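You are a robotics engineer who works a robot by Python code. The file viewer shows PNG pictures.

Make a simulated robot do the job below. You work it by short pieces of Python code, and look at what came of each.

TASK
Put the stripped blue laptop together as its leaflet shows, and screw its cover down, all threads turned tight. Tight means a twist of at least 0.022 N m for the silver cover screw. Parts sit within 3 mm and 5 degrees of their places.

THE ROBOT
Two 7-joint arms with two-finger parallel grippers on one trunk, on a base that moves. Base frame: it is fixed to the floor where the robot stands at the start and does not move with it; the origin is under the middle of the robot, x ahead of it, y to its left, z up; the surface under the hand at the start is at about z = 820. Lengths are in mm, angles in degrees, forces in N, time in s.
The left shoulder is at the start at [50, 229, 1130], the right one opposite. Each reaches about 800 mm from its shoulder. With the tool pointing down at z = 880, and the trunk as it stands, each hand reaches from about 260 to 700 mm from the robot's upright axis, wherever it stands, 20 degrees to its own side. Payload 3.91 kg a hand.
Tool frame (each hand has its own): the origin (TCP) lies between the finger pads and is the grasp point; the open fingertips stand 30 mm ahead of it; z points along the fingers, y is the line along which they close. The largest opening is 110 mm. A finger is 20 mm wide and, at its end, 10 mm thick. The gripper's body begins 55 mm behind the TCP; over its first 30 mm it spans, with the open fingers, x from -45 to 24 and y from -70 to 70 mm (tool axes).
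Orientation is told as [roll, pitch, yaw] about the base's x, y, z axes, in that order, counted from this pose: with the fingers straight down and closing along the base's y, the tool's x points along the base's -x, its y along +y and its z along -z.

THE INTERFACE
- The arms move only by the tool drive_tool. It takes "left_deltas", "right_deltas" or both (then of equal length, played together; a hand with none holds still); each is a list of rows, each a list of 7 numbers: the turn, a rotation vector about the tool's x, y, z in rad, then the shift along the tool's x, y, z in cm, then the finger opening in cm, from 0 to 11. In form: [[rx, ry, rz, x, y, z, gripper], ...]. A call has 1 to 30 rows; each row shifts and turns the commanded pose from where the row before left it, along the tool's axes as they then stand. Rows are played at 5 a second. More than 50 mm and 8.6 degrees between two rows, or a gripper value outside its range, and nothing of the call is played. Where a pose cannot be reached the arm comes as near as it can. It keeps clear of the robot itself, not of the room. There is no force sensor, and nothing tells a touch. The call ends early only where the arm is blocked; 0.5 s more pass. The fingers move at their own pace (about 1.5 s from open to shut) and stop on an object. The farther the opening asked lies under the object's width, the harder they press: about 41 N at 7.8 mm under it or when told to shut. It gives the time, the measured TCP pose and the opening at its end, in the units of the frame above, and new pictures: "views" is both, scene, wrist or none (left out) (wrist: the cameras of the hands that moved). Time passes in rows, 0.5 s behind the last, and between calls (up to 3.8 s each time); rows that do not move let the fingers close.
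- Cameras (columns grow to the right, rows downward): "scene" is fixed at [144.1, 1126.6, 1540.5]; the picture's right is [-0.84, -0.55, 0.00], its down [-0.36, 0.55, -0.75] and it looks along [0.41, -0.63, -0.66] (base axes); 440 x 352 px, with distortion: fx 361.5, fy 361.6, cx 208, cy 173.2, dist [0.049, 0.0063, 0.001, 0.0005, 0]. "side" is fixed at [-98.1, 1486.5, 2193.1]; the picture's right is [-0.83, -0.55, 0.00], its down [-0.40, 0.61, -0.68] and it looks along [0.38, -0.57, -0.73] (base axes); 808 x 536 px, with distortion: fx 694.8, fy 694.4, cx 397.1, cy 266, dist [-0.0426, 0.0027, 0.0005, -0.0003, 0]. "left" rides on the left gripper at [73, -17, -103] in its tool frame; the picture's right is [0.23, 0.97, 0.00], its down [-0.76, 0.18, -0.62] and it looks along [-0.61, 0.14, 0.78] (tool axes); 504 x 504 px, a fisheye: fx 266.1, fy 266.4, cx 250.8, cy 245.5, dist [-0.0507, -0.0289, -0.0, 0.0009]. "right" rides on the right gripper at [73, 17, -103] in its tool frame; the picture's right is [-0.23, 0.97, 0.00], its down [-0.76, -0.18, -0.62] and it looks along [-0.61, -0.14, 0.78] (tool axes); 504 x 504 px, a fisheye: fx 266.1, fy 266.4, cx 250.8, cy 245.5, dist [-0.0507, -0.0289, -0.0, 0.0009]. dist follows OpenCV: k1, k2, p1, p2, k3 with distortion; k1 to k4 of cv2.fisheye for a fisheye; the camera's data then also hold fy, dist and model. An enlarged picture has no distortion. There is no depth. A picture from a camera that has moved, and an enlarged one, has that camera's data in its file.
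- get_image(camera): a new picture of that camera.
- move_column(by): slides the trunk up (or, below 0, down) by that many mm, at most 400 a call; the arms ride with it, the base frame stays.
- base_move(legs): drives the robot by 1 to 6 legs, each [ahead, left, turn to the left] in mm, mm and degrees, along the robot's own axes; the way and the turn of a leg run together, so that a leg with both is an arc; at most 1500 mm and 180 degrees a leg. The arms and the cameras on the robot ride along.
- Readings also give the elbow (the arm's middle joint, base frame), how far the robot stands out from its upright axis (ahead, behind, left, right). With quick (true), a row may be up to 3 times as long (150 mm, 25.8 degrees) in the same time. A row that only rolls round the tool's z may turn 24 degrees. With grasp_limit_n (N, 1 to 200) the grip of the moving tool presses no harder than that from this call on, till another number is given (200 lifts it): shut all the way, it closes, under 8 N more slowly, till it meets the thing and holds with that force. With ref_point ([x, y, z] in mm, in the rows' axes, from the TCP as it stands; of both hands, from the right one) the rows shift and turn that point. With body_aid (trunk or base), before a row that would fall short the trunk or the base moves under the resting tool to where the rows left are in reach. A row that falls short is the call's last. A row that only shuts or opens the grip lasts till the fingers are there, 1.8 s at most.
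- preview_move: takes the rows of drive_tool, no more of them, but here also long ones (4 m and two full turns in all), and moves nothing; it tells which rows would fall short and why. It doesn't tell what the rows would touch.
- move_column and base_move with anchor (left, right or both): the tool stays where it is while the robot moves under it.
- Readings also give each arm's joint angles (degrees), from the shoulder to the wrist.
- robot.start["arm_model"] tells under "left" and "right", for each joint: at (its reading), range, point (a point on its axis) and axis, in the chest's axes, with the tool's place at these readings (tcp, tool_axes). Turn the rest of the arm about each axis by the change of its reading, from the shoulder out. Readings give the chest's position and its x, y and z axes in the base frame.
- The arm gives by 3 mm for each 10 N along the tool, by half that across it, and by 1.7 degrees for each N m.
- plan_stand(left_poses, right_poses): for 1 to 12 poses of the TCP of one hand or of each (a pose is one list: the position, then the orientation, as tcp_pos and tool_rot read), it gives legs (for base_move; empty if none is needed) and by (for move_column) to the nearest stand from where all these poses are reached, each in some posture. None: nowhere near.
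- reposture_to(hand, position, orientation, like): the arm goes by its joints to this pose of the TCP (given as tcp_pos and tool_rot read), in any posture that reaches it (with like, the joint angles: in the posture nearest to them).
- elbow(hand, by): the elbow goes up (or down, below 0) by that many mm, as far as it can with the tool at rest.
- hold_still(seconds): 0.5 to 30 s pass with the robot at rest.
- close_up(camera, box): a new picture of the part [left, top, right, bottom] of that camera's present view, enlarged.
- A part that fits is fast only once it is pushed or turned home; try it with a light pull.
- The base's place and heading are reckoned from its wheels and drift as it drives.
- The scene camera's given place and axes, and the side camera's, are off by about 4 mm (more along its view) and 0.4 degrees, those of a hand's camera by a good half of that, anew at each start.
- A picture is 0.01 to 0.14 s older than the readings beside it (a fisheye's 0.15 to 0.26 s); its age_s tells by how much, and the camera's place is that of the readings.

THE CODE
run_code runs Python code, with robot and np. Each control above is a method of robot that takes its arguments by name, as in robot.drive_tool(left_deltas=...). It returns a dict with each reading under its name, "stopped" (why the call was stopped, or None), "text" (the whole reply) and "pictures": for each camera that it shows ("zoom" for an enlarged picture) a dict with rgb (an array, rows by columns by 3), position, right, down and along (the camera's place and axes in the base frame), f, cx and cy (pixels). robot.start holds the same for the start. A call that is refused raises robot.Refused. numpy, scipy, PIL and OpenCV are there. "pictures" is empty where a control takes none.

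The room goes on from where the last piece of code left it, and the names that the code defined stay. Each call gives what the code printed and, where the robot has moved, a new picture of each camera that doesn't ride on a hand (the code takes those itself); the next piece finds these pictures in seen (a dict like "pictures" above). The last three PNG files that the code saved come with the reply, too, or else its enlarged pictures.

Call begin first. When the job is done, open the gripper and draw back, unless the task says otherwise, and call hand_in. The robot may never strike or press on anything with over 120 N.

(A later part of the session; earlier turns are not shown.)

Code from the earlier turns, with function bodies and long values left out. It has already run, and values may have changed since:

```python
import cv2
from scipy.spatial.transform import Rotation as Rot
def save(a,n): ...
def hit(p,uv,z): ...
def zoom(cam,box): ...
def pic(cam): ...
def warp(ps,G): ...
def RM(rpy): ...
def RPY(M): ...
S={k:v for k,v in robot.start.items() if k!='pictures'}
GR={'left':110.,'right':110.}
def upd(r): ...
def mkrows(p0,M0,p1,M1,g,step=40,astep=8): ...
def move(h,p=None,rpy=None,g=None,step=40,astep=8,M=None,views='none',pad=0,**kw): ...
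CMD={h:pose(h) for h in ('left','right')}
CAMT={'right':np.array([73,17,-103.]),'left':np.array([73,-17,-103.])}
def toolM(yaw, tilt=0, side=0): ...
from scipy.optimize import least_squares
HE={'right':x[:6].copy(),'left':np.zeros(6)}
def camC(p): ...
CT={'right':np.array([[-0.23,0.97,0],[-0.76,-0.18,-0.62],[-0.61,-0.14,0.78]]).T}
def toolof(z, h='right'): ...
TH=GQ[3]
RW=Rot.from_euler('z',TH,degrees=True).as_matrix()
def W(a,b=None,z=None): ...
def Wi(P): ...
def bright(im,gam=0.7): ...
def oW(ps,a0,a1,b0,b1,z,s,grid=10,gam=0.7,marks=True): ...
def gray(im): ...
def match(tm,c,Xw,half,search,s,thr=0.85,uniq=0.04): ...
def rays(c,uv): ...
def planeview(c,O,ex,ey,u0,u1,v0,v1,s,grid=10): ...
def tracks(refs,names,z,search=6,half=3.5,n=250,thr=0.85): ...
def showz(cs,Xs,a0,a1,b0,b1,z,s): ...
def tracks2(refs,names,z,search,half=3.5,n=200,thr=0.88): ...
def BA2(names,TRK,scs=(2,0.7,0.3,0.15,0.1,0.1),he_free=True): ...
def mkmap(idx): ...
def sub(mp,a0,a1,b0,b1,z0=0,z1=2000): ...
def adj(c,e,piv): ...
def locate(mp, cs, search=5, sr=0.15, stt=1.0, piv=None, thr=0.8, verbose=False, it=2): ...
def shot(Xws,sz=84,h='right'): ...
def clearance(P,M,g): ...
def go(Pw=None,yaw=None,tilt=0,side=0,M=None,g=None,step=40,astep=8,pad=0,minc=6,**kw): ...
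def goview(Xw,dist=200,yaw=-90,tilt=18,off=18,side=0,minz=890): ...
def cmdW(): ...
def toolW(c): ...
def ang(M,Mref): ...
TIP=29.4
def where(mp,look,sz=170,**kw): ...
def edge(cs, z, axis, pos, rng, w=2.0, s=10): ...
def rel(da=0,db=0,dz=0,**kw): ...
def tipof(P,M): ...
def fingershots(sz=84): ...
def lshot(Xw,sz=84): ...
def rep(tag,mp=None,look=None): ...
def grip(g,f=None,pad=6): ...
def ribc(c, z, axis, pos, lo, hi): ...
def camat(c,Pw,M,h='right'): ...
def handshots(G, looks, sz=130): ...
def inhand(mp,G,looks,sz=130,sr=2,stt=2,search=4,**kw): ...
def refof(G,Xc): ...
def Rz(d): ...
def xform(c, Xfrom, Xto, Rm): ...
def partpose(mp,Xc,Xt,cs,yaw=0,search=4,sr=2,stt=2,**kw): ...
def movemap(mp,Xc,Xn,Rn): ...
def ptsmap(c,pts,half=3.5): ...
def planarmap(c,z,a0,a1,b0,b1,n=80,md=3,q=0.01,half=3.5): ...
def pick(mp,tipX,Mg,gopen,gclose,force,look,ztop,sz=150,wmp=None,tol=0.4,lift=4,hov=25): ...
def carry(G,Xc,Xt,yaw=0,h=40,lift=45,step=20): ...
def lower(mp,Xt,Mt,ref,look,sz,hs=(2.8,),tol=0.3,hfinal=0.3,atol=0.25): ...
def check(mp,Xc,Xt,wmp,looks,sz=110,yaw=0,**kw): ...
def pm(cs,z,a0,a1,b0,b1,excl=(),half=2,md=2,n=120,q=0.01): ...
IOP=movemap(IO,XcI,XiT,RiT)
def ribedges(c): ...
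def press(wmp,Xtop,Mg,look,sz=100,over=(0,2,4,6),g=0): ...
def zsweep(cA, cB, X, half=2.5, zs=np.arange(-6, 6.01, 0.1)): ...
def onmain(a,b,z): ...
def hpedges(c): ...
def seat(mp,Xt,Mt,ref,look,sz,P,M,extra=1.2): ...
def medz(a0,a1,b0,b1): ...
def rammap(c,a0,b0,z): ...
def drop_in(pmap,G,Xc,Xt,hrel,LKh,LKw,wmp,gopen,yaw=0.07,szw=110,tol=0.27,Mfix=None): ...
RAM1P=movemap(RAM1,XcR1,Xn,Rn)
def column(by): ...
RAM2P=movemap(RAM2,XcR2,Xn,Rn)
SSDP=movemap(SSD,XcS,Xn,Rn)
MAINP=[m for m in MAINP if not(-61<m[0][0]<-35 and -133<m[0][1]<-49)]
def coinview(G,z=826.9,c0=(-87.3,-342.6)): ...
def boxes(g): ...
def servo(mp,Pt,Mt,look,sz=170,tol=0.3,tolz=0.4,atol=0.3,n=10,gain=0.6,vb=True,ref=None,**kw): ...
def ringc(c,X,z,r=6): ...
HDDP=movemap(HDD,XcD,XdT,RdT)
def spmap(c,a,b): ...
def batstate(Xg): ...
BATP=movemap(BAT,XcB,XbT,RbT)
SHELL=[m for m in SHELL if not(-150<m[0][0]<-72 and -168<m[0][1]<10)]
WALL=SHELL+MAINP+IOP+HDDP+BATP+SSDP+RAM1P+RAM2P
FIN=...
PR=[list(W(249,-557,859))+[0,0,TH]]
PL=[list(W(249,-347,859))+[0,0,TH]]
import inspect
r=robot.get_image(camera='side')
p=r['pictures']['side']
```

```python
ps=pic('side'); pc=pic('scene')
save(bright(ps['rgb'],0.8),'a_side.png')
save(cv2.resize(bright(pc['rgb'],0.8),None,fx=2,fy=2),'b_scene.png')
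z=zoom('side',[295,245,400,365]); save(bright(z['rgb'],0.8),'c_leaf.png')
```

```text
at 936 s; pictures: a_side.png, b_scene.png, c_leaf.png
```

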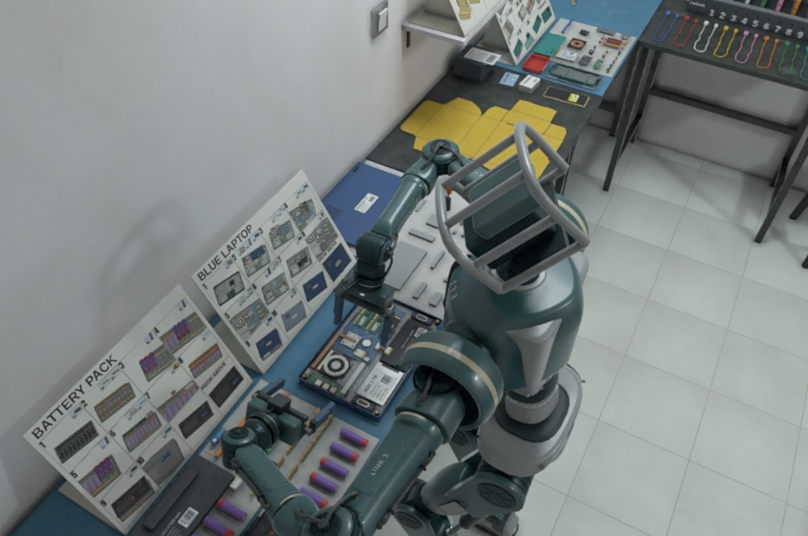

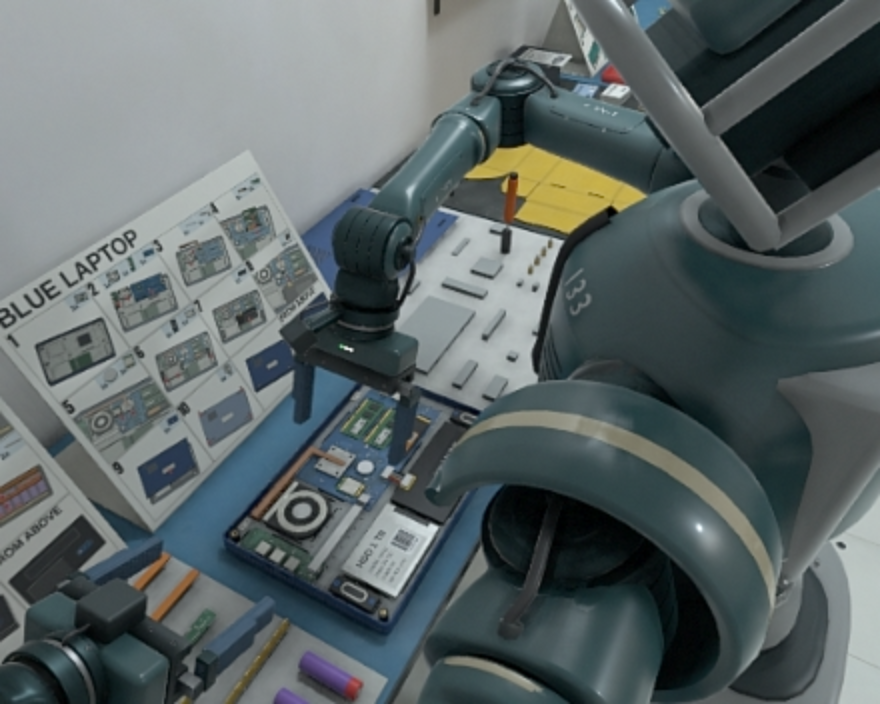

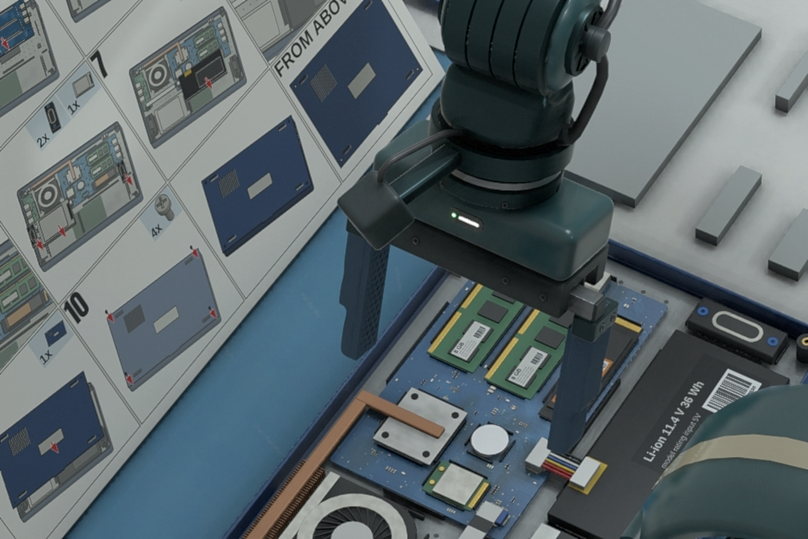

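```python
AM=robot.start['arm_model']
def FK(h,q):
    m=AM[h]; R=np.eye(3); t=np.zeros(3); pts=[]
    for i in range(7):
        p=np.array(m['point'][i]); a=np.array(m['axis'][i]); a=a/np.linalg.norm(a)
        pts.append(R@p+t)
        Ri=Rot.from_rotvec(a*np.radians(q[i]-m['at'][i])).as_matrix()
        t=R@(p-Ri@p)+t; R=R@Ri
    return R@np.array(m['tcp'])+t, R@np.array(m['tool_axes']).T, np.array(pts)
for h in('left','right'):
    P,M,pts=FK(h,S[h+'_joint angles']); C=np.array(S['chest axes']).T
    print(h,(C@P+S['chest position']).round(1),S[h+'_tcp_pos'],RPY(C@M),S[h+'_tool_rot'])
def IK(h,P,M,q0,w=0.02):
    rg=np.array(AM[h]['range']); q0=np.clip(np.array(q0,float),rg[:,0]+3.1,rg[:,1]-3.1)
    def rs(q):
        p,m,_=FK(h,q); return np.r_[p-P,np.degrees(Rot.from_matrix(m.T@M).as_rotvec())*3,w*(q-q0)]
    s=least_squares(rs,q0,bounds=(rg[:,0]+3,rg[:,1]-3)); return s.x,np.linalg.norm(rs(s.x)[:6])
def clampM(h,tilt=20,roll=5.5,th=0):
    # yaw 180, fingers swing forward by tilt, rolled about a so that the inner finger is higher
    s=1 if h=='right' else -1
    return RM([0,0,th])@Rot.from_euler('x',s*roll,degrees=True).as_matrix()@toolM(180,tilt)
for h in('left','right'): print(h,clampM(h).round(2))
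rng=np.random.default_rng(0)
for ahead in (640,670,700):
  for cz in (1030,1100):
    for tilt in (20,30):
      out=[]
      for h,s in(('right',-1),('left',1)):
        M=clampM(h,tilt); tip=np.array([ahead,s*160,829-cz]); P=tip-M@np.array([10*-1,-s*55,TIP])
        q,e=IK(h,P,M,[80,30,-70,60,-80,50,60] if h=='right' else [80,30,-70,60,80,-50,-60])
        out.append((q.round(0),round(e,1)))
      print(ahead,cz,tilt,out)
```

```text
left [ 471.8  968.3 1001.1] [473.4, 968.1, 999.7] [ -0.123 -64.959 -85.635] [-0.1, -64.9, -85.6]
right [491.5 727.  983. ] [491.6, 726.9, 982.4] [ -0.121  18.326 -86.184] [-0.3, 18.3, -86.2]
left [[-0.94  0.   -0.34]
 [ 0.03 -1.   -0.09]
 [-0.34 -0.1   0.94]]
right [[-0.94  0.   -0.34]
 [-0.03 -1.    0.09]
 [-0.34  0.1   0.94]]
640 1030 20 [(array([ 50.,  -5., -15.,   8.,  -3., 111., 164.]), np.float64(129.8)), (array([  50.,   -7.,   16.,    8.,  146., -111.,  -14.]), np.float64(129.8))]
640 1030 30 [(array([ 50.,  -3., -22.,  10.,  -0., 112., 161.]), np.float64(152.9)), (array([  49.,   -5.,   -3.,   10.,  161., -112.,  -18.]), np.float64(152.9))]
640 1100 20 [(array([ 45.,  -4., -27.,   8.,   6., 108., 161.]), np.float64(160.8)), (array([  44.,   -6.,   14.,    8.,  146., -109.,  -16.]), np.float64(160.8))]
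640 1100 30 [(array([ 46.,  -3., -22.,   7.,  -3., 112., 158.]), np.float64(183.5)), (array([  46.,   -4.,   -4.,    8.,  159., -112.,  -21.]), np.float64(183.4))]
670 1030 20 [(array([ 51.,  -5., -21.,   8.,   3., 105., 164.]), np.float64(146.6)), (array([  51.,   -7.,   21.,    7.,  142., -106.,  -13.]), np.float64(146.5))]
670 1030 30 [(array([ 52.,  -4., -24.,   8.,   3., 109., 161.]), np.float64(170.0)), (array([  52.,   -6.,   15.,    7.,  144., -110.,  -16.]), np.float64(170.0))]
670 1100 20 [(array([ 46.,  -3., -30.,   7.,  10., 103., 162.]), np.float64(176.3)), (array([  46.,   -6.,   18.,    7.,  143., -103.,  -15.]), np.float64(176.3))]
670 1100 30 [(array([ 47.,  -2., -33.,   7.,   9., 106., 159.]), np.float64(199.5)), (array([  47.,   -5.,    8.,    7.,  149., -107.,  -19.]), np.float64(199.4))]
700 1030 20 [(array([ 52.,  -5., -15.,   8.,  -2., 100., 165.]), np.float64(163.3)), (array([  52.,   -7.,   25.,    8.,  138., -101.,  -12.]), np.float64(163.2))]
700 1030 30 [(array([ 53.,  -4., -20.,   8.,  -0., 103., 163.]), np.float64(187.1)), (array([  53.,   -6.,   20.,    7.,  141., -104.,  -15.]), np.float64(187.1))]
700 1100 20 [(array([ 47.,  -4., -23.,   8.,   4.,  97., 163.]), np.float64(191.9)), (array([ 47.,  -7.,  22.,   7., 139., -98., -14.]), np.float64(191.9))]
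700 1100 30 [(array([ 48.,  -3., -23.,   8.,   0., 101., 160.]), np.float64(215.4)), (array([  48.,   -5.,   16.,    8.,  142., -102.,  -17.]), np.float64(215.4))]
at 936 s; pictures: none, as the robot has not moved
```

```python
def rotz(d): return Rot.from_euler('z',d,degrees=True).as_matrix()
def clampM(h,tilt=20,roll=5.5,th=0):
    s=1 if h=='right' else -1
    return rotz(th)@Rot.from_euler('x',s*roll,degrees=True).as_matrix()@toolM(180,tilt)
for h in('left','right'): print(h,clampM(h).round(2))
for ahead in (640,670,700):
  for cz in (1030,1100):
    for tilt in (20,30):
      out=[]
      for h,s in(('right',-1),('left',1)):
        M=clampM(h,tilt); tip=np.array([ahead,s*160,829-cz]); P=tip-M@np.array([0,-s*55,TIP])
        q,e=IK(h,P,M,[80,30,-70,60,-80,50,60] if h=='right' else [80,30,-70,60,80,-50,-60])
        out.append((q.round(0).tolist(),round(float(e),1)))
      print(ahead,cz,tilt,out)
```

```text
left [[ 0.94 -0.    0.34]
 [ 0.03 -1.   -0.09]
 [ 0.34  0.1  -0.94]]
right [[ 0.94 -0.    0.34]
 [-0.03 -1.    0.09]
 [ 0.34 -0.1  -0.94]]
640 1030 20 [([92.0, 22.0, -91.0, 69.0, -100.0, 73.0, 49.0], 0.0), ([90.0, 22.0, -88.0, 69.0, 78.0, -74.0, -131.0], 0.0)]
640 1030 30 [([90.0, 27.0, -92.0, 80.0, -112.0, 67.0, 60.0], 0.0), ([91.0, 27.0, -93.0, 80.0, 69.0, -67.0, -120.0], 0.0)]
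640 1100 20 [([85.0, 22.0, -94.0, 68.0, -104.0, 66.0, 50.0], 0.0), ([84.0, 22.0, -91.0, 68.0, 75.0, -67.0, -130.0], 0.0)]
640 1100 30 [([83.0, 26.0, -94.0, 79.0, -118.0, 61.0, 62.0], 0.0), ([86.0, 26.0, -97.0, 79.0, 64.0, -59.0, -117.0], 0.0)]
670 1030 20 [([91.0, 17.0, -91.0, 57.0, -98.0, 72.0, 42.0], 0.0), ([89.0, 17.0, -86.0, 57.0, 78.0, -74.0, -138.0], 0.0)]
670 1030 30 [([91.0, 23.0, -92.0, 71.0, -109.0, 65.0, 54.0], 0.0), ([90.0, 23.0, -92.0, 71.0, 71.0, -65.0, -126.0], 0.0)]
670 1100 20 [([85.0, 17.0, -93.0, 56.0, -101.0, 65.0, 43.0], 0.0), ([83.0, 17.0, -89.0, 56.0, 76.0, -67.0, -138.0], 0.0)]
670 1100 30 [([84.0, 22.0, -95.0, 69.0, -114.0, 59.0, 56.0], 0.0), ([85.0, 22.0, -96.0, 69.0, 67.0, -58.0, -124.0], 0.0)]
700 1030 20 [([91.0, 10.0, -90.0, 42.0, -96.0, 71.0, 33.0], 0.0), ([89.0, 10.0, -84.0, 42.0, 79.0, -73.0, -147.0], 0.0)]
700 1030 30 [([90.0, 18.0, -92.0, 59.0, -106.0, 63.0, 47.0], 0.0), ([89.0, 18.0, -90.0, 59.0, 72.0, -64.0, -133.0], 0.0)]
700 1100 20 [([84.0, 9.0, -91.0, 40.0, -98.0, 65.0, 33.0], 0.0), ([82.0, 9.0, -86.0, 40.0, 77.0, -66.0, -147.0], 0.0)]
700 1100 30 [([84.0, 17.0, -95.0, 57.0, -109.0, 56.0, 48.0], 0.0), ([83.0, 17.0, -93.0, 57.0, 69.0, -57.0, -132.0], 0.0)]
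at 936 s; pictures: none, as the robot has not moved
```

```python
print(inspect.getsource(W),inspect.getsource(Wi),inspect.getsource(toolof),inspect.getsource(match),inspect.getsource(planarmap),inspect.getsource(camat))
DR=[np.eye(3),np.zeros(3)]
def fixD(p):
    q=dict(p); q['position']=DR[0]@np.array(p['position'],float)+DR[1]
    for k in('right','down','along'): q[k]=DR[0]@np.array(p[k],float)
    return q
def pose(h): return DR[0]@np.array(S[h+'_tcp_pos'],float)+DR[1],DR[0]@RM(S[h+'_tool_rot'])
def pic(cam):
    p=robot.get_image(camera=cam)['pictures'][cam]; return fixD(p) if cam in('left','right') else p
def zoom(cam,box):
    p=robot.close_up(camera=cam,box=[int(round(b)) for b in box])['pictures']['zoom']; return fixD(p) if cam in('left','right') else p
def baseW():
    x,y,hd=S['robot x, y, heading']; P=DR[0]@np.array([x,y,0])+DR[1]
    return Wi(P)[:2], hd+np.degrees(np.arctan2(DR[0][1,0],DR[0][0,0]))-TH
def legto(a,b,hd=0):
    (a0,b0),h0=baseW(); d=rotz(-h0)@np.array([a-a0,b-b0,0]); return [float(d[0]),float(d[1]),float(hd-h0)]
def basego(legs):
    old={h:pose(h) for h in CMD}
    r=upd(robot.base_move(legs=legs)); upd(robot.hold_still(seconds=0.5))
    for h in CMD: CMD[h]=pose(h)
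    print('base',baseW(),r['stopped'])
    return r
print(baseW(),legto(-727,-13))
r=basego([legto(-727,-13)])
print(r['text'])
```

```text
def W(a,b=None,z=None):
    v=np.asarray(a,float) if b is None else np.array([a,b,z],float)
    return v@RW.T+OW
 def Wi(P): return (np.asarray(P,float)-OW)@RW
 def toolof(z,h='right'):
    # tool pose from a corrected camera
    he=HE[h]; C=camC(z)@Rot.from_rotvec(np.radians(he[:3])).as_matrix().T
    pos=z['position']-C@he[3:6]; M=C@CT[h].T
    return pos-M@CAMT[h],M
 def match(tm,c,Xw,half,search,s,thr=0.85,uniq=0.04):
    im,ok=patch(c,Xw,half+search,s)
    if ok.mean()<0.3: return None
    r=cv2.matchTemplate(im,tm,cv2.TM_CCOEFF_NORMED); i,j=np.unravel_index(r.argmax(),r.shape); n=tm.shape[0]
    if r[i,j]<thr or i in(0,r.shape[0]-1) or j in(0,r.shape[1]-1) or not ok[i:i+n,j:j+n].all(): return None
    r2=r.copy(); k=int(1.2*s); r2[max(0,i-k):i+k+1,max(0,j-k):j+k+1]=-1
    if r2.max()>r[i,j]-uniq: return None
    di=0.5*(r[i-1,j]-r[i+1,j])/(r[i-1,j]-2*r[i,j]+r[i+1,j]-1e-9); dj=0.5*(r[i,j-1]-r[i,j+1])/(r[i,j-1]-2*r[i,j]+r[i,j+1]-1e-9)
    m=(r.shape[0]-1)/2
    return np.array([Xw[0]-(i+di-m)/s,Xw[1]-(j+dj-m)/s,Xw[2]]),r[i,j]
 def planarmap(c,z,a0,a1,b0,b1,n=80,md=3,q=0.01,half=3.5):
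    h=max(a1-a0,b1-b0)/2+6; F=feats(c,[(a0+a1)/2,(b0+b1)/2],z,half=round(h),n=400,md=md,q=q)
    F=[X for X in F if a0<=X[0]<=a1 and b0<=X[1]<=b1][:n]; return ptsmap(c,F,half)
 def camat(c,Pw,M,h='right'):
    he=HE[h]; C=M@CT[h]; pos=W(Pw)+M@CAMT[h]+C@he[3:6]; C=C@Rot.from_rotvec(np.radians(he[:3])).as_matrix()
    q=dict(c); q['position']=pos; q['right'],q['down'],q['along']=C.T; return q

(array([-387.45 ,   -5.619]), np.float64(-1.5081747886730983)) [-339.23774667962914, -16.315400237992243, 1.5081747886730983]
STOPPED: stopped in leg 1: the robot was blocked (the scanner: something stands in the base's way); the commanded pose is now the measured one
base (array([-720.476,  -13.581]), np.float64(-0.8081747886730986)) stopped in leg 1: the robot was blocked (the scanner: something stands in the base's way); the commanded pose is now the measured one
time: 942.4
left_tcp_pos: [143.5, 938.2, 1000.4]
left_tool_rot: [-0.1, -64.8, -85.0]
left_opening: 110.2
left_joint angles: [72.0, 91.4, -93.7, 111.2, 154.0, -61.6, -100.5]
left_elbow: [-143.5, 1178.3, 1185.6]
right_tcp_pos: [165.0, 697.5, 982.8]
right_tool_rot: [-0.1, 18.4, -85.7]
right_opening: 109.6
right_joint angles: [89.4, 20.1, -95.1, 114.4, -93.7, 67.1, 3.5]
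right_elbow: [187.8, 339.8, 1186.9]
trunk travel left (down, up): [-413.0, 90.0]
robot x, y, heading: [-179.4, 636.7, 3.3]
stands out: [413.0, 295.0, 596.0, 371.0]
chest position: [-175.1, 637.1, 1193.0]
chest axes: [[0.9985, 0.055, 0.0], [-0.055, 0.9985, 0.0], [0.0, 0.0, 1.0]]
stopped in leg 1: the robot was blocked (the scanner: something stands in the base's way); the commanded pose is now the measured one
at 943 s; pictures: scene, side
```

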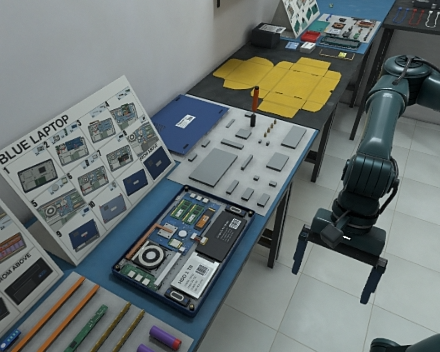

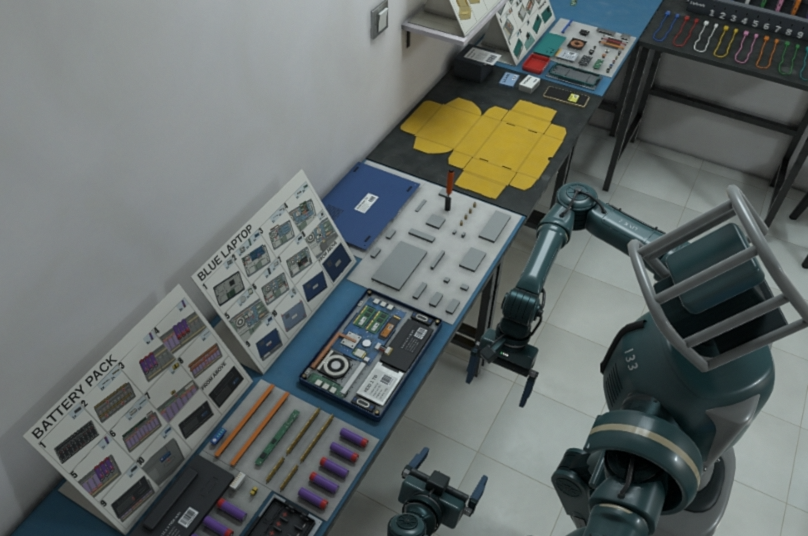

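```python
r=basego([legto(-650,-13)])
go([-400,-250,1050],yaw=-130,tilt=10)
try:
    go([-480,-480,1050],yaw=-180,tilt=-35,pad=3)
except AssertionError as e: print(e)
p=pic('right'); save(cv2.resize(bright(p['rgb'][::-1,::-1].copy()[::-1,::-1],0.8),None,fx=2,fy=2),'back.png'); print(Wi(p['position']),p['along'],S['right_joint angles'])
BK=p
```

```text
base (array([-643.102,  -12.522]), np.float64(-0.20817478867309847)) None
Traceback (most recent call last):
  File "code111", line 3, in <module>
    go([-400,-250,1050],yaw=-130,tilt=10)
    ~~^^^^^^^^^^^^^^^^^^^^^^^^^^^^^^^^^^^
  File "code27", line 21, in go
    t=robot.preview_move(right_deltas=mkrows(p0,M0,P,M1,GR['right'],45,8)[:30])['text']; assert t.startswith('every'),t
                                                                                                ~~~~~~~~~~~~^^^^^^^^^
AssertionError: right hand would fall short: row 5, 6, 7 (row 5: joint 4 at its end (1 is at the shoulder); short by 30.0 mm and 4.0 degrees; the last pose is in reach with the trunk moved by -100.0 mm; with body_aid the robot looks for a place from which the rows are in reach)
at 945 s; pictures: scene, side
```

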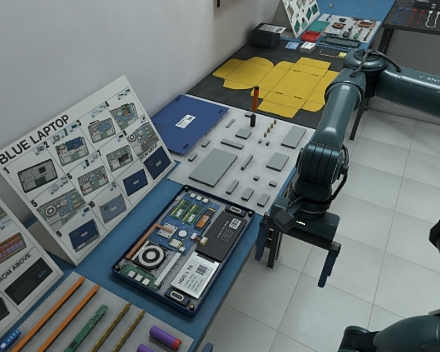

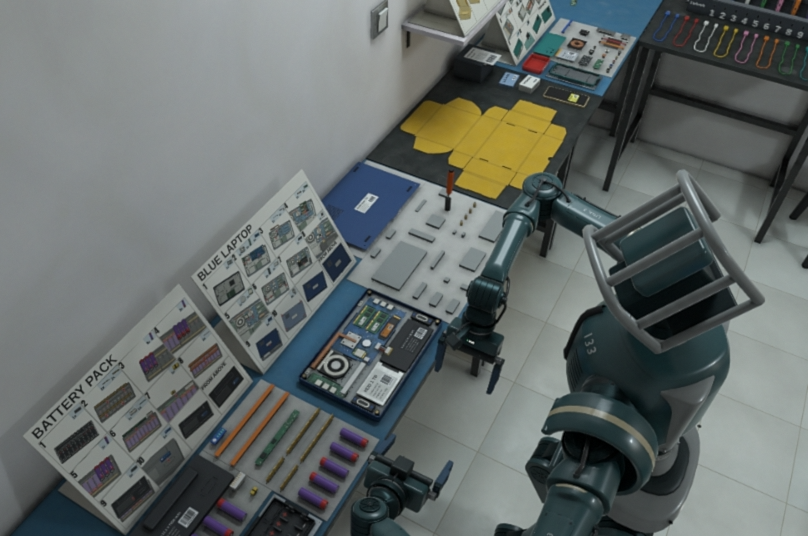

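```python
go([-280,-250,1000],yaw=-130,tilt=0)
go([-330,-560,1000],yaw=-180,tilt=0)
print(S['right_joint angles'],Wi(S['right_elbow']))
go([-450,-620,1000],yaw=-200,tilt=-20,pad=3)
p=pic('right'); save(cv2.resize(bright(p['rgb'],0.8),None,fx=2,fy=2),'back.png'); print(Wi(p['position']),p['along'],S['right_joint angles'])
BK=p
```

```text
[96.3, 100.2, -96.0, 102.6, -90.9, 90.5, 2.4] [-630.767 -549.886 1187.6  ]
[-359.862 -671.205 1070.5  ] [-0.765  0.366 -0.53 ] [93.5, 108.5, -95.5, 93.3, -89.7, 107.7, 5.1]
at 952 s; pictures: scene, side, back.png
```

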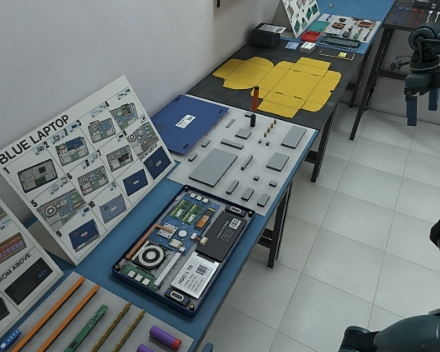

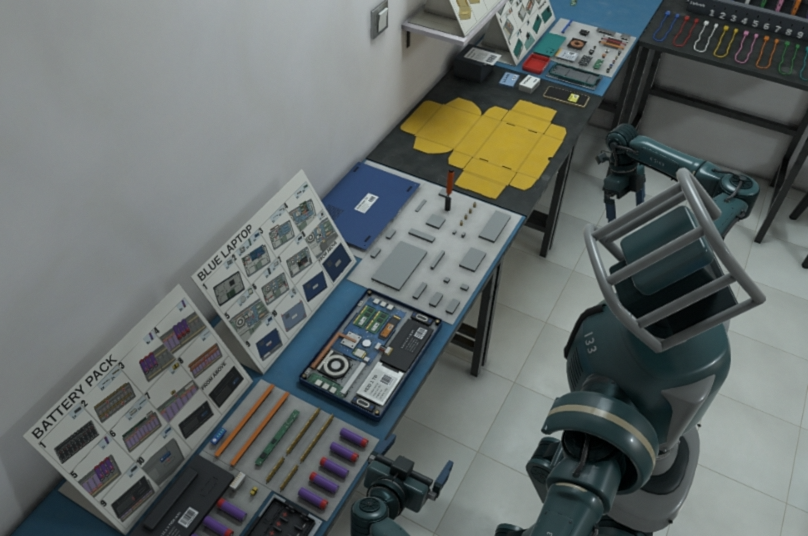

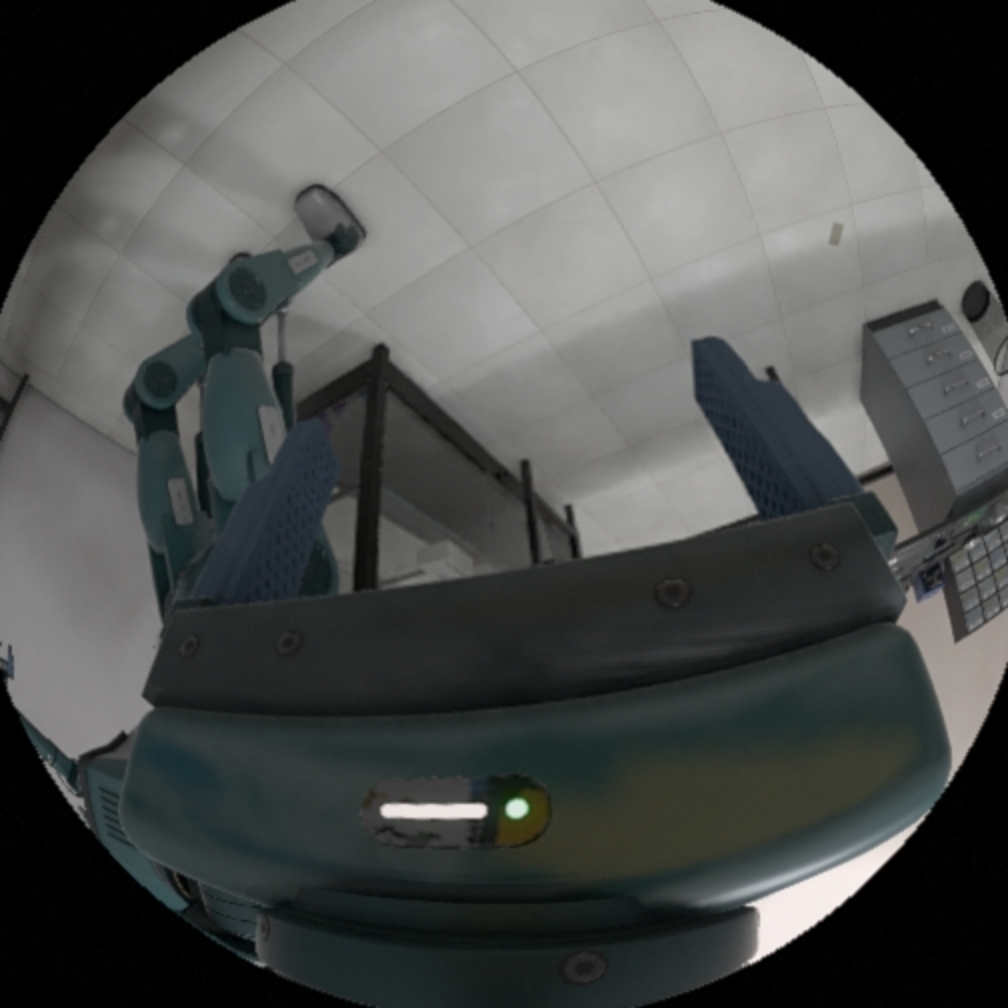

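```python
for uv in [(190,173),(263,230),(285,252),(150,200)]:
    print(uv,Wi(hit(BK,np.array(uv,float),0)).round(0))
ps=pic('side')
for uv in [(474,376),(543,257)]: print(uv,Wi(hit(ps,np.array(uv,float),0)).round(0))
print(baseW())
go([-450,-620,1000],yaw=-200,tilt=-50,pad=3)
p=pic('right'); save(cv2.resize(bright(p['rgb'][::-1,::-1].copy(),0.7),None,fx=2,fy=2),'back.png')
```

```text
(190, 173) [-1022.    37.     0.]
(263, 230) [-1731.     1.     0.]
(285, 252) [-2110.    15.     0.]
(150, 200) [-1020.   371.     0.]
(474, 376) [-108. -601.    0.]
(543, 257) [ -109. -1313.     0.]
(array([-643.002,  -12.529]), np.float64(-0.20817478867309847))
at 954 s; pictures: scene, side, back.png
```

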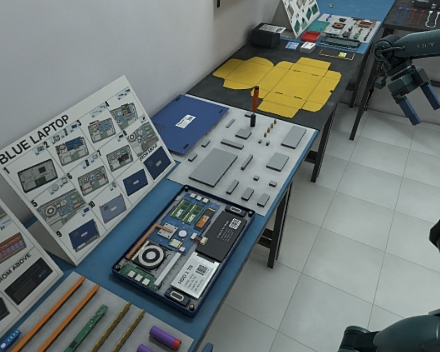

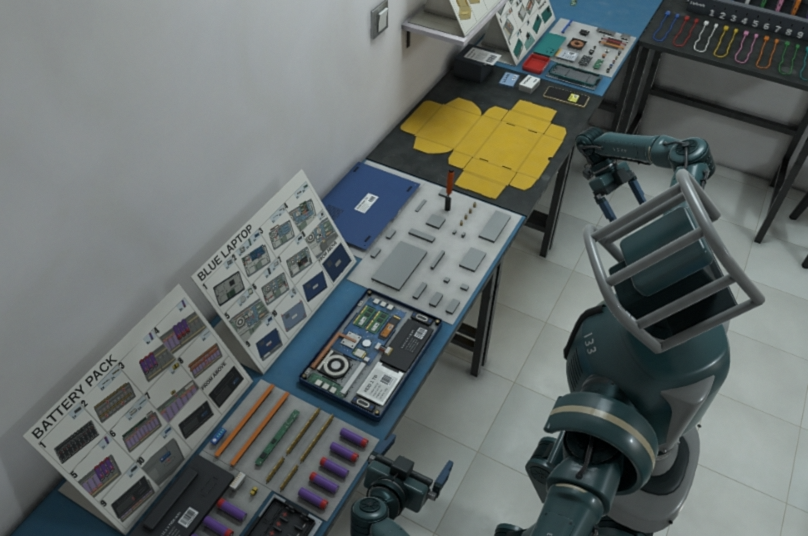

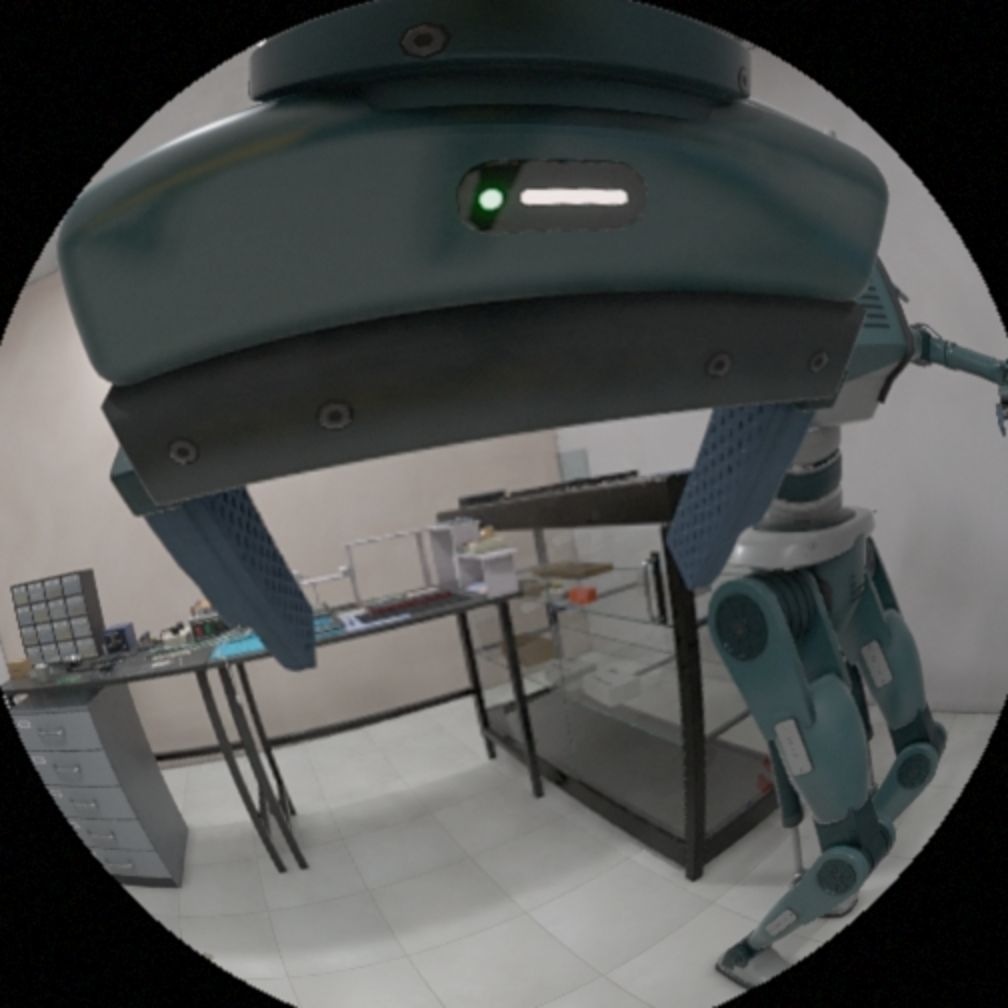

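```python
ROLL=5.0; TILT=20
CREF={'right':np.array([-3.7,55,27.1]),'left':np.array([-3.7,-55,27.1])}
def clamp(h,C,half,yaw=0):
    # C: plate centre (W), half: commanded half distance of the two pads
    s=-1 if h=='right' else 1
    M=clampM(h,TILT,ROLL,TH+yaw); E=W(np.array(C,float)+rotz(yaw)@np.array([0,s*half,0]))
    return E-M@CREF[h],M
def toread(P,M): return (DR[0].T@(P-DR[1])).tolist(),[float(x) for x in RPY(DR[0].T@M)]
go([-400,-600,1000],yaw=-180,tilt=-10)
go([-280,-450,1000],yaw=-180,tilt=0)
P,M=clamp('right',[-100,-13,980],190); go(Wi(P),M=M)
print(S['right_joint angles'])
P,M=clamp('left',[-100,-13,980],190)
rows=mkrows(*CMD['left'],P,M,110,40,8); print(len(rows)); print(robot.preview_move(left_deltas=rows)['text'])
```

```text
Traceback (most recent call last):
  File "code114", line 12, in <module>
    P,M=clamp('right',[-100,-13,980],190); go(Wi(P),M=M)
                                           ~~^^^^^^^^^^^
  File "code27", line 21, in go
    t=robot.preview_move(right_deltas=mkrows(p0,M0,P,M1,GR['right'],45,8)[:30])['text']; assert t.startswith('every'),t
                                                                                                ~~~~~~~~~~~~^^^^^^^^^
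AssertionError: right hand would fall short: row 8 (row 8: joint 1, 2 at its end (1 is at the shoulder); short by 11.0 mm and 0.0 degrees; another posture of the arm reaches the last pose; with body_aid the robot looks for a place from which the rows are in reach)
at 957 s; pictures: scene, side
```

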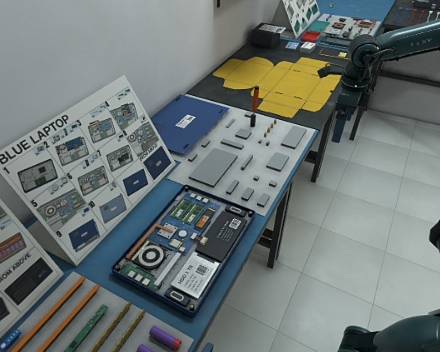

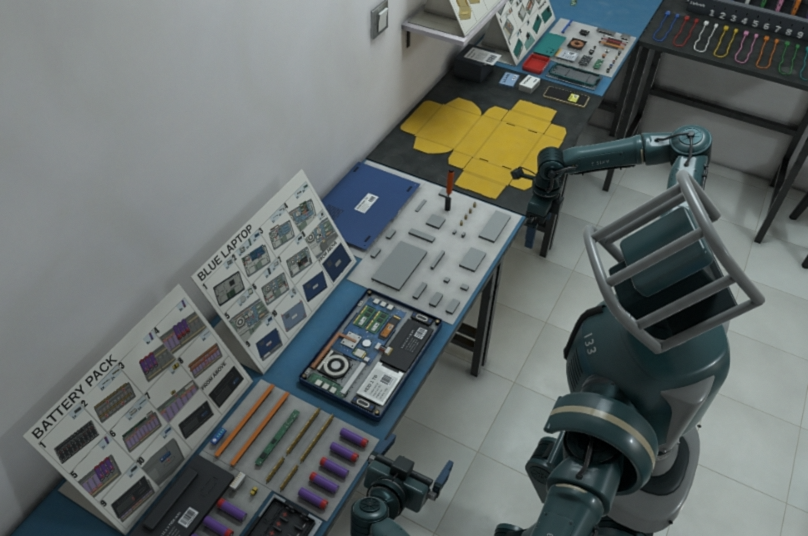

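```python
print(S['right_joint angles'],S['left_joint angles'],S['chest position'])
def chestT():
    C=DR[0]@np.array(S['chest axes']).T; return C,DR[0]@np.array(S['chest position'])+DR[1]
def IKb(h,P,M,q0):
    C,c=chestT(); return IK(h,C.T@(P-c),C.T@M,q0)
def jpath(h,q1,n=8):
    C,c=chestT(); q0=np.array(S[h+'_joint angles'])
    for t in np.linspace(0,1,n):
        p,m,pts=FK(h,q0+t*(q1-q0)); print(Wi(C@p+c).round(0),'elb',Wi(C@pts[3]+c).round(0),'z',(RW.T@C@m[:,2]).round(2))
QT={}
for h,q0 in(('right',[88,30,-92,85,-100,70,55]),('left',[88,30,-92,85,80,-70,-125])):
    P,M=clamp(h,[-100,-13,980],200); q,e=IKb(h,P,M,q0); QT[h]=q; print(h,q.round(0),e); jpath(h,q)
```

```text
[-16.8, 106.8, 4.8, 110.9, -79.0, 73.1, 22.3] [77.4, 91.4, -98.9, 111.2, 153.8, -61.6, -100.3] [-103.8, 641.1, 1193.0]
right [  92.   39.  -93.   98. -104.   74.   62.] 0.003935798329342828
[-278. -450.  999.] elb [-551. -540. 1274.] z [-0. -0. -1.]
[-280. -463.  977.] elb [-576. -552. 1227.] z [ 0.06  0.09 -0.99]
[-265. -443.  948.] elb [-573. -553. 1176.] z [ 0.1   0.19 -0.98]
[-235. -396.  929.] elb [-544. -544. 1133.] z [ 0.13  0.28 -0.95]
[-197. -332.  927.] elb [-495. -525. 1110.] z [ 0.14  0.32 -0.94]
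[-162. -263.  943.] elb [-436. -498. 1113.] z [ 0.17  0.31 -0.94]
[-132. -203.  972.] elb [-382. -464. 1144.] z [ 0.22  0.22 -0.95]
[-106. -161. 1011.] elb [-342. -423. 1199.] z [ 0.34  0.08 -0.94]
left [  92.   40.  -93.   99.   76.  -74. -118.] 0.004013560062438417
[-309.  269. 1001.] elb [-582.  525. 1187.] z [ 0.02 -0.91 -0.42]
[-294.  253.  984.] elb [-543.  520. 1181.] z [-0.08 -0.83 -0.56]
[-273.  239.  971.] elb [-504.  511. 1177.] z [-0.14 -0.71 -0.69]
[-247.  225.  963.] elb [-466.  497. 1176.] z [-0.14 -0.58 -0.81]
[-214.  210.  962.] elb [-431.  478. 1178.] z [-0.08 -0.43 -0.9 ]
[-178.  190.  969.] elb [-398.  455. 1183.] z [ 0.03 -0.29 -0.96]
[-141.  166.  985.] elb [-368.  427. 1190.] z [ 0.17 -0.17 -0.97]
[-106.  135. 1011.] elb [-343.  397. 1199.] z [ 0.34 -0.08 -0.94]
at 957 s; pictures: none, as the robot has not moved
```

```python
def repost(h,P,M,q):
    p,o=toread(P,M); r=upd(robot.reposture_to(hand=h,position=p,orientation=o,like=[float(x) for x in q])); CMD[h]=pose(h)
    print(h,r['stopped'],Wi(pose(h)[0]).round(1),Wi(P).round(1),S[h+'_joint angles'])
for h in('right','left'):
    P,M=clamp(h,[-100,-13,980],200); repost(h,P,M,QT[h])
print(S['chest position'])
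```

```text
right None [-105.8 -160.  1011.9] [-105.8 -160.5 1011.4] [90.6, 38.8, -92.1, 98.0, -104.8, 74.2, 62.3]
left None [-105.7  134.3 1011.8] [-105.8  134.5 1011.4] [94.4, 39.6, -94.1, 98.3, 78.3, -73.9, -118.0]
[-103.9, 641.2, 1180.6]
at 964 s; pictures: scene, side
```

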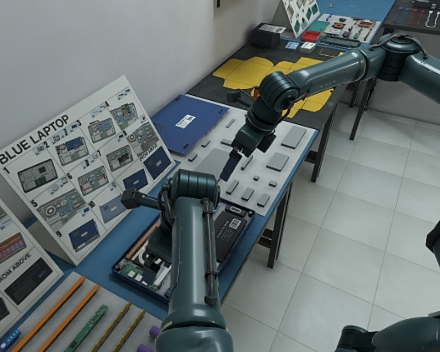

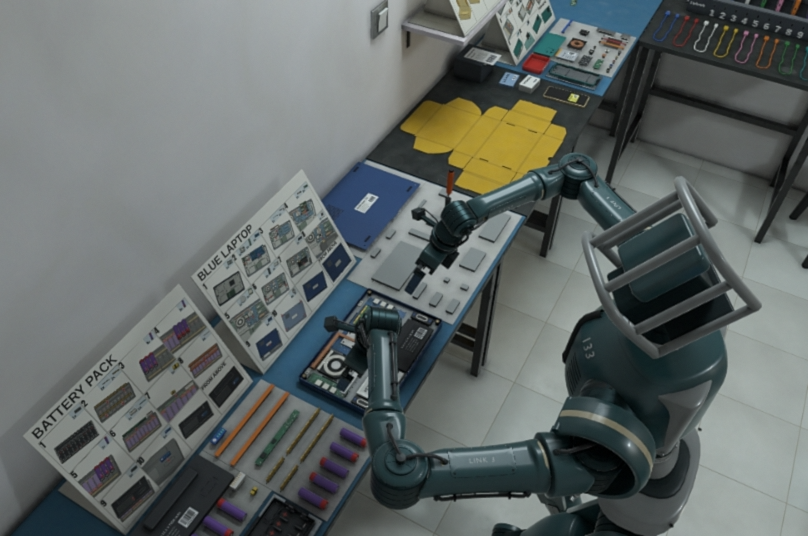

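```python
def move2(T,pad=3,step=25,astep=4):
    n=1
    for h in T:
        p0,M0=CMD[h]; n=max(n,int(np.ceil(np.linalg.norm(T[h][0]-p0)/step)),int(np.ceil(np.degrees(np.linalg.norm(Rot.from_matrix(M0.T@T[h][1]).as_rotvec()))/astep)))
    rows={}
    for h in T:
        p0,M0=CMD[h]; p1,M1=T[h]; rv=Rot.from_matrix(M0.T@M1).as_rotvec(); M=M0; rr=[]
        for i in range(n):
            rr.append([float(x) for x in list(rv/n)+list(M.T@(p1-p0)/n/10)+[GR[h]/10]]); M=M@Rot.from_rotvec(rv/n).as_matrix()
        rows[h+'_deltas']=rr+[[0,0,0,0,0,0,GR[h]/10]]*pad
    assert n+pad<=30
    if n>1:
        t=robot.preview_move(**rows)['text']; assert t.startswith('every'),t
    r=upd(robot.drive_tool(**rows,views='none'))
    for h in T: CMD[h]=T[h]
    if r['stopped']:
        print(r['text'])
        for h in T: CMD[h]=pose(h)
        raise RuntimeError('stopped')
def padsW():
    return {h:Wi(pose(h)[0]+pose(h)[1]@CREF[h]) for h in('right','left')}
def padsC():
    return {h:Wi(CMD[h][0]+CMD[h][1]@CREF[h]) for h in('right','left')}
print(GR)
basego([legto(-680,-13)])
move2({h:clamp(h,[-47.2,-12.9,980],163) for h in('right','left')})
print(padsW(),S['chest position'])
column(-95)
print(padsW())
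pr=pic('right'); pl=pic('left')
save(np.hstack([cv2.resize(bright(p['rgb'],0.75),None,fx=1.6,fy=1.6) for p in(pl,pr)]),'both.png')
```

```text
{'left': 110.0, 'right': 110}
base (array([-682.381,  -13.611]), np.float64(-0.008174788673098732)) None
{'right': array([ -48.208, -176.566,  980.991]), 'left': array([-46.342, 150.891, 979.793])} [-140.0, 638.3, 1187.5]
[-140.8, 639.2, 1094.3] [-313.0, 190.0]
{'right': array([ -48.23 , -176.865,  885.591]), 'left': array([-47.053, 149.99 , 886.679])}
at 970 s; pictures: scene, side, both.png
```

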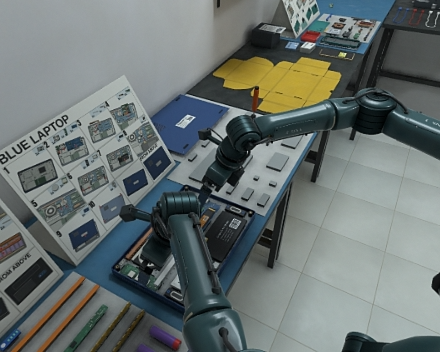

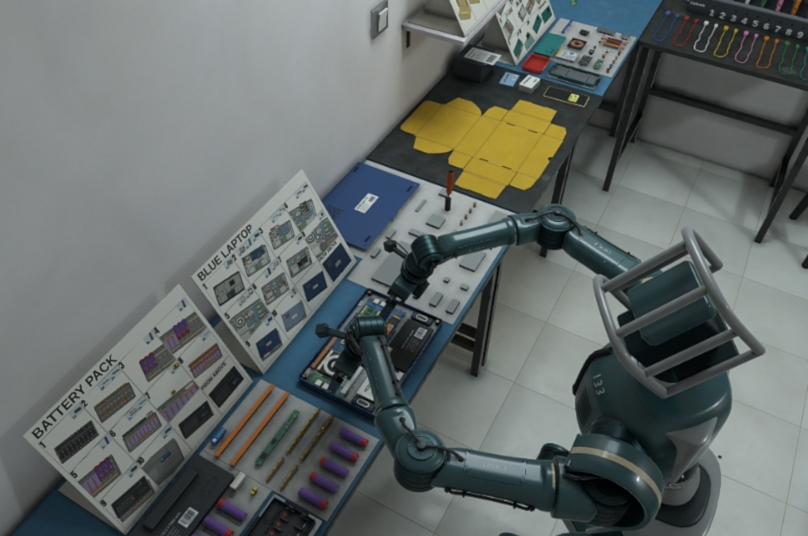

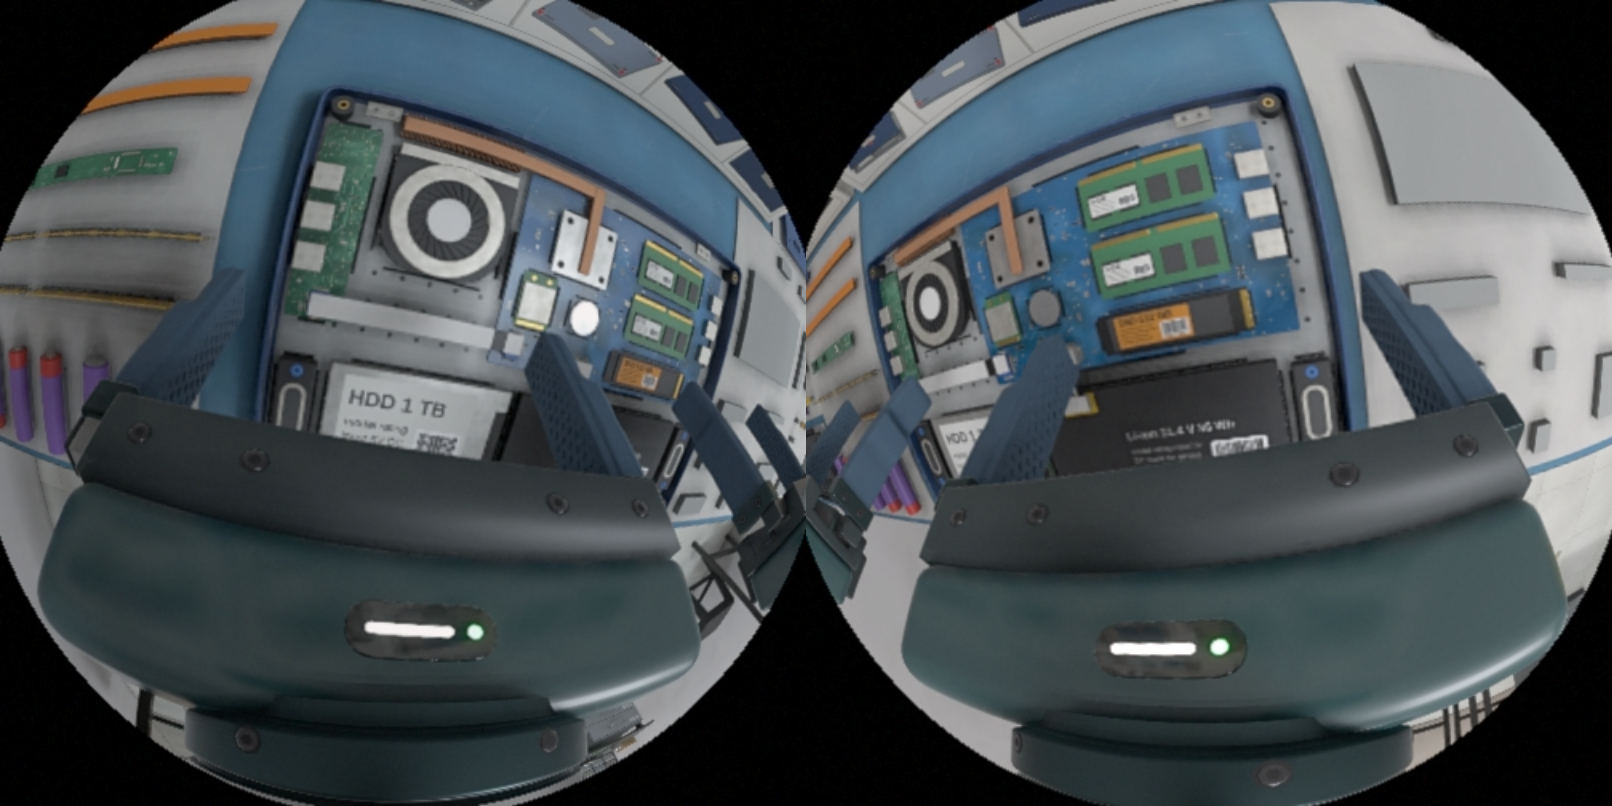

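```python
print(len(WALL), np.array([m[0] for m in WALL]).min(0), np.array([m[0] for m in WALL]).max(0))
LR=[[20,-120,835],[-40,-110,835],[-20,-40,835],[-90,-130,838]]
LL=[[20,100,835],[-40,100,835],[-20,20,835],[-90,90,838]]
cr=shot(LR,120,'right'); cl=shot(LL,120,'left')
cr2,n,e=locate(WALL,cr,search=12,sr=1,stt=10,verbose=True,it=3)
cl2,n,e2=locate(WALL,cl,search=12,sr=1,stt=10,verbose=True,it=3)
for h,c in(('right',cr2),('left',cl2)):
    P,M=toolof(c[0],h); print(h,Wi(P+M@CREF[h]).round(2),padsW()[h].round(2),ang(M,pose(h)[1]).round(2))
save(oW(cr2+cl2,-120,80,-200,170,835,4,grid=20),'o.png')
```

```text
581 [-151.123 -161.051  829.773] [ 51.805 138.379 842.908]
locate n 224 of 316 med 0.102 e [-0.14 -0.07  0.29  1.93  1.63  0.65]
locate n 219 of 250 med 0.044 e [-0.06  0.1   0.35 -0.14 -1.64  4.83]
right [ -46.44 -175.34  885.58] [ -48.23 -176.86  885.59] [-0.1   0.01  0.38]
Traceback (most recent call last):
  File "code118", line 9, in <module>
    P,M=toolof(c[0],h); print(h,Wi(P+M@CREF[h]).round(2),padsW()[h].round(2),ang(M,pose(h)[1]).round(2))
        ~~~~~~^^^^^^^^
  File "code15", line 12, in toolof
    pos=z['position']-C@he[3:6]; M=C@CT[h].T
                                     ~~^^^
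KeyError: 'left'
at 970 s; pictures: 2880_zoom.png, 2881_zoom.png, 2882_zoom.png
```

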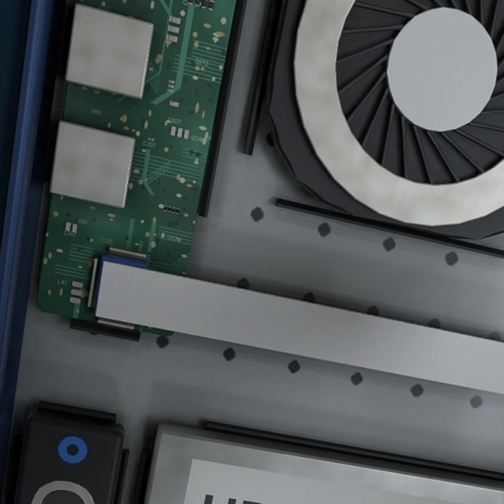

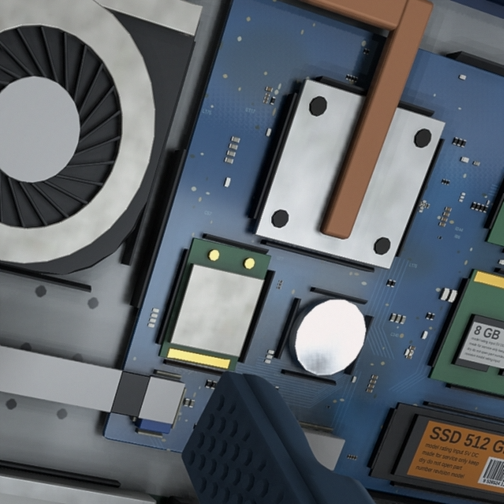

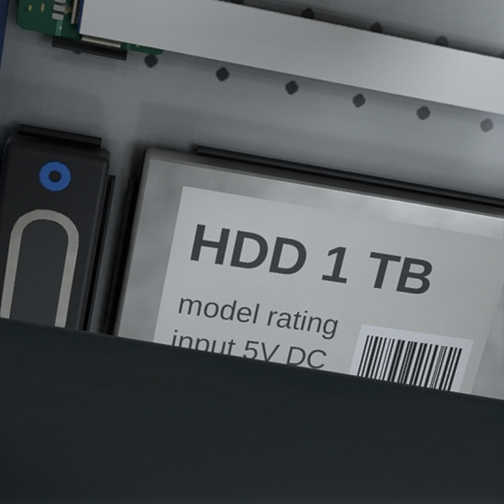

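```python
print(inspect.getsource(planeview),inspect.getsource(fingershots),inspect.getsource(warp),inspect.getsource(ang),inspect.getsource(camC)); print(CT,CAMT,HE)
A=np.array([[0.23,0.97,0.0],[-0.76,0.18,-0.62],[-0.61,0.14,0.78]]).T
Cs=[]
for i in range(3):
    pl=robot.get_image(camera='left')['pictures']['left']; M=RM(S['left_tool_rot']); print((M.T@camC(pl)).round(4),M.T@(pl['position']-np.array(S['left_tcp_pos'])))
    break
```

```text
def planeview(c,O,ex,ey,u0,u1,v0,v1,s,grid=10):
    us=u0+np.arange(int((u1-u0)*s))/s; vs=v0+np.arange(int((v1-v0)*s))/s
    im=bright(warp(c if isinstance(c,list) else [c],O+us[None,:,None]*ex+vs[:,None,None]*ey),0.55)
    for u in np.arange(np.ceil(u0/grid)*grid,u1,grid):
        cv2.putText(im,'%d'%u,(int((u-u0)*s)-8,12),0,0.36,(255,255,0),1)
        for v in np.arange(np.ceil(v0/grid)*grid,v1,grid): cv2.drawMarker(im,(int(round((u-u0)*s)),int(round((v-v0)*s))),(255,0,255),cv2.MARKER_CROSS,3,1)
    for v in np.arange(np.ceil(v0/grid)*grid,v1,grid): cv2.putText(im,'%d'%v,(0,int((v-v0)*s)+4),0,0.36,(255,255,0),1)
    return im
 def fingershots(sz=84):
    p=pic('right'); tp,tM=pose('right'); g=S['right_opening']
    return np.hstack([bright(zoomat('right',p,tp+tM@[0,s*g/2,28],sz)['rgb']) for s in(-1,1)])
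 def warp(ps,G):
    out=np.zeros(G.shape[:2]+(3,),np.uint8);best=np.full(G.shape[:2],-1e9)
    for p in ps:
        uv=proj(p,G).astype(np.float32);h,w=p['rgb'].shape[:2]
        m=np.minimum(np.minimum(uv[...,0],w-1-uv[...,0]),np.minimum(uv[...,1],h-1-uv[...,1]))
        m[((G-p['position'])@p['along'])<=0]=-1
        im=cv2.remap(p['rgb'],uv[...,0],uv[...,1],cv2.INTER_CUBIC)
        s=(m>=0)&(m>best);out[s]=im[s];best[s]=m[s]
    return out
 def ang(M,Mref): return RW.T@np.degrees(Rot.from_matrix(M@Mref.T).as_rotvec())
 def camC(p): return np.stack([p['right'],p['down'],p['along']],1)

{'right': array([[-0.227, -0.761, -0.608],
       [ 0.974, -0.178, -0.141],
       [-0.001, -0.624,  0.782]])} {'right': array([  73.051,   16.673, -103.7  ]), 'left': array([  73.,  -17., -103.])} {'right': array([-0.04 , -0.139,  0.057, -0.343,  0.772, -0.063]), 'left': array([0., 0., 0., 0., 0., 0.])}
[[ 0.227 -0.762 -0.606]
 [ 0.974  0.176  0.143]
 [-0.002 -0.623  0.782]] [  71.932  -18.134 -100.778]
at 970 s; pictures: none, as the robot has not moved
```

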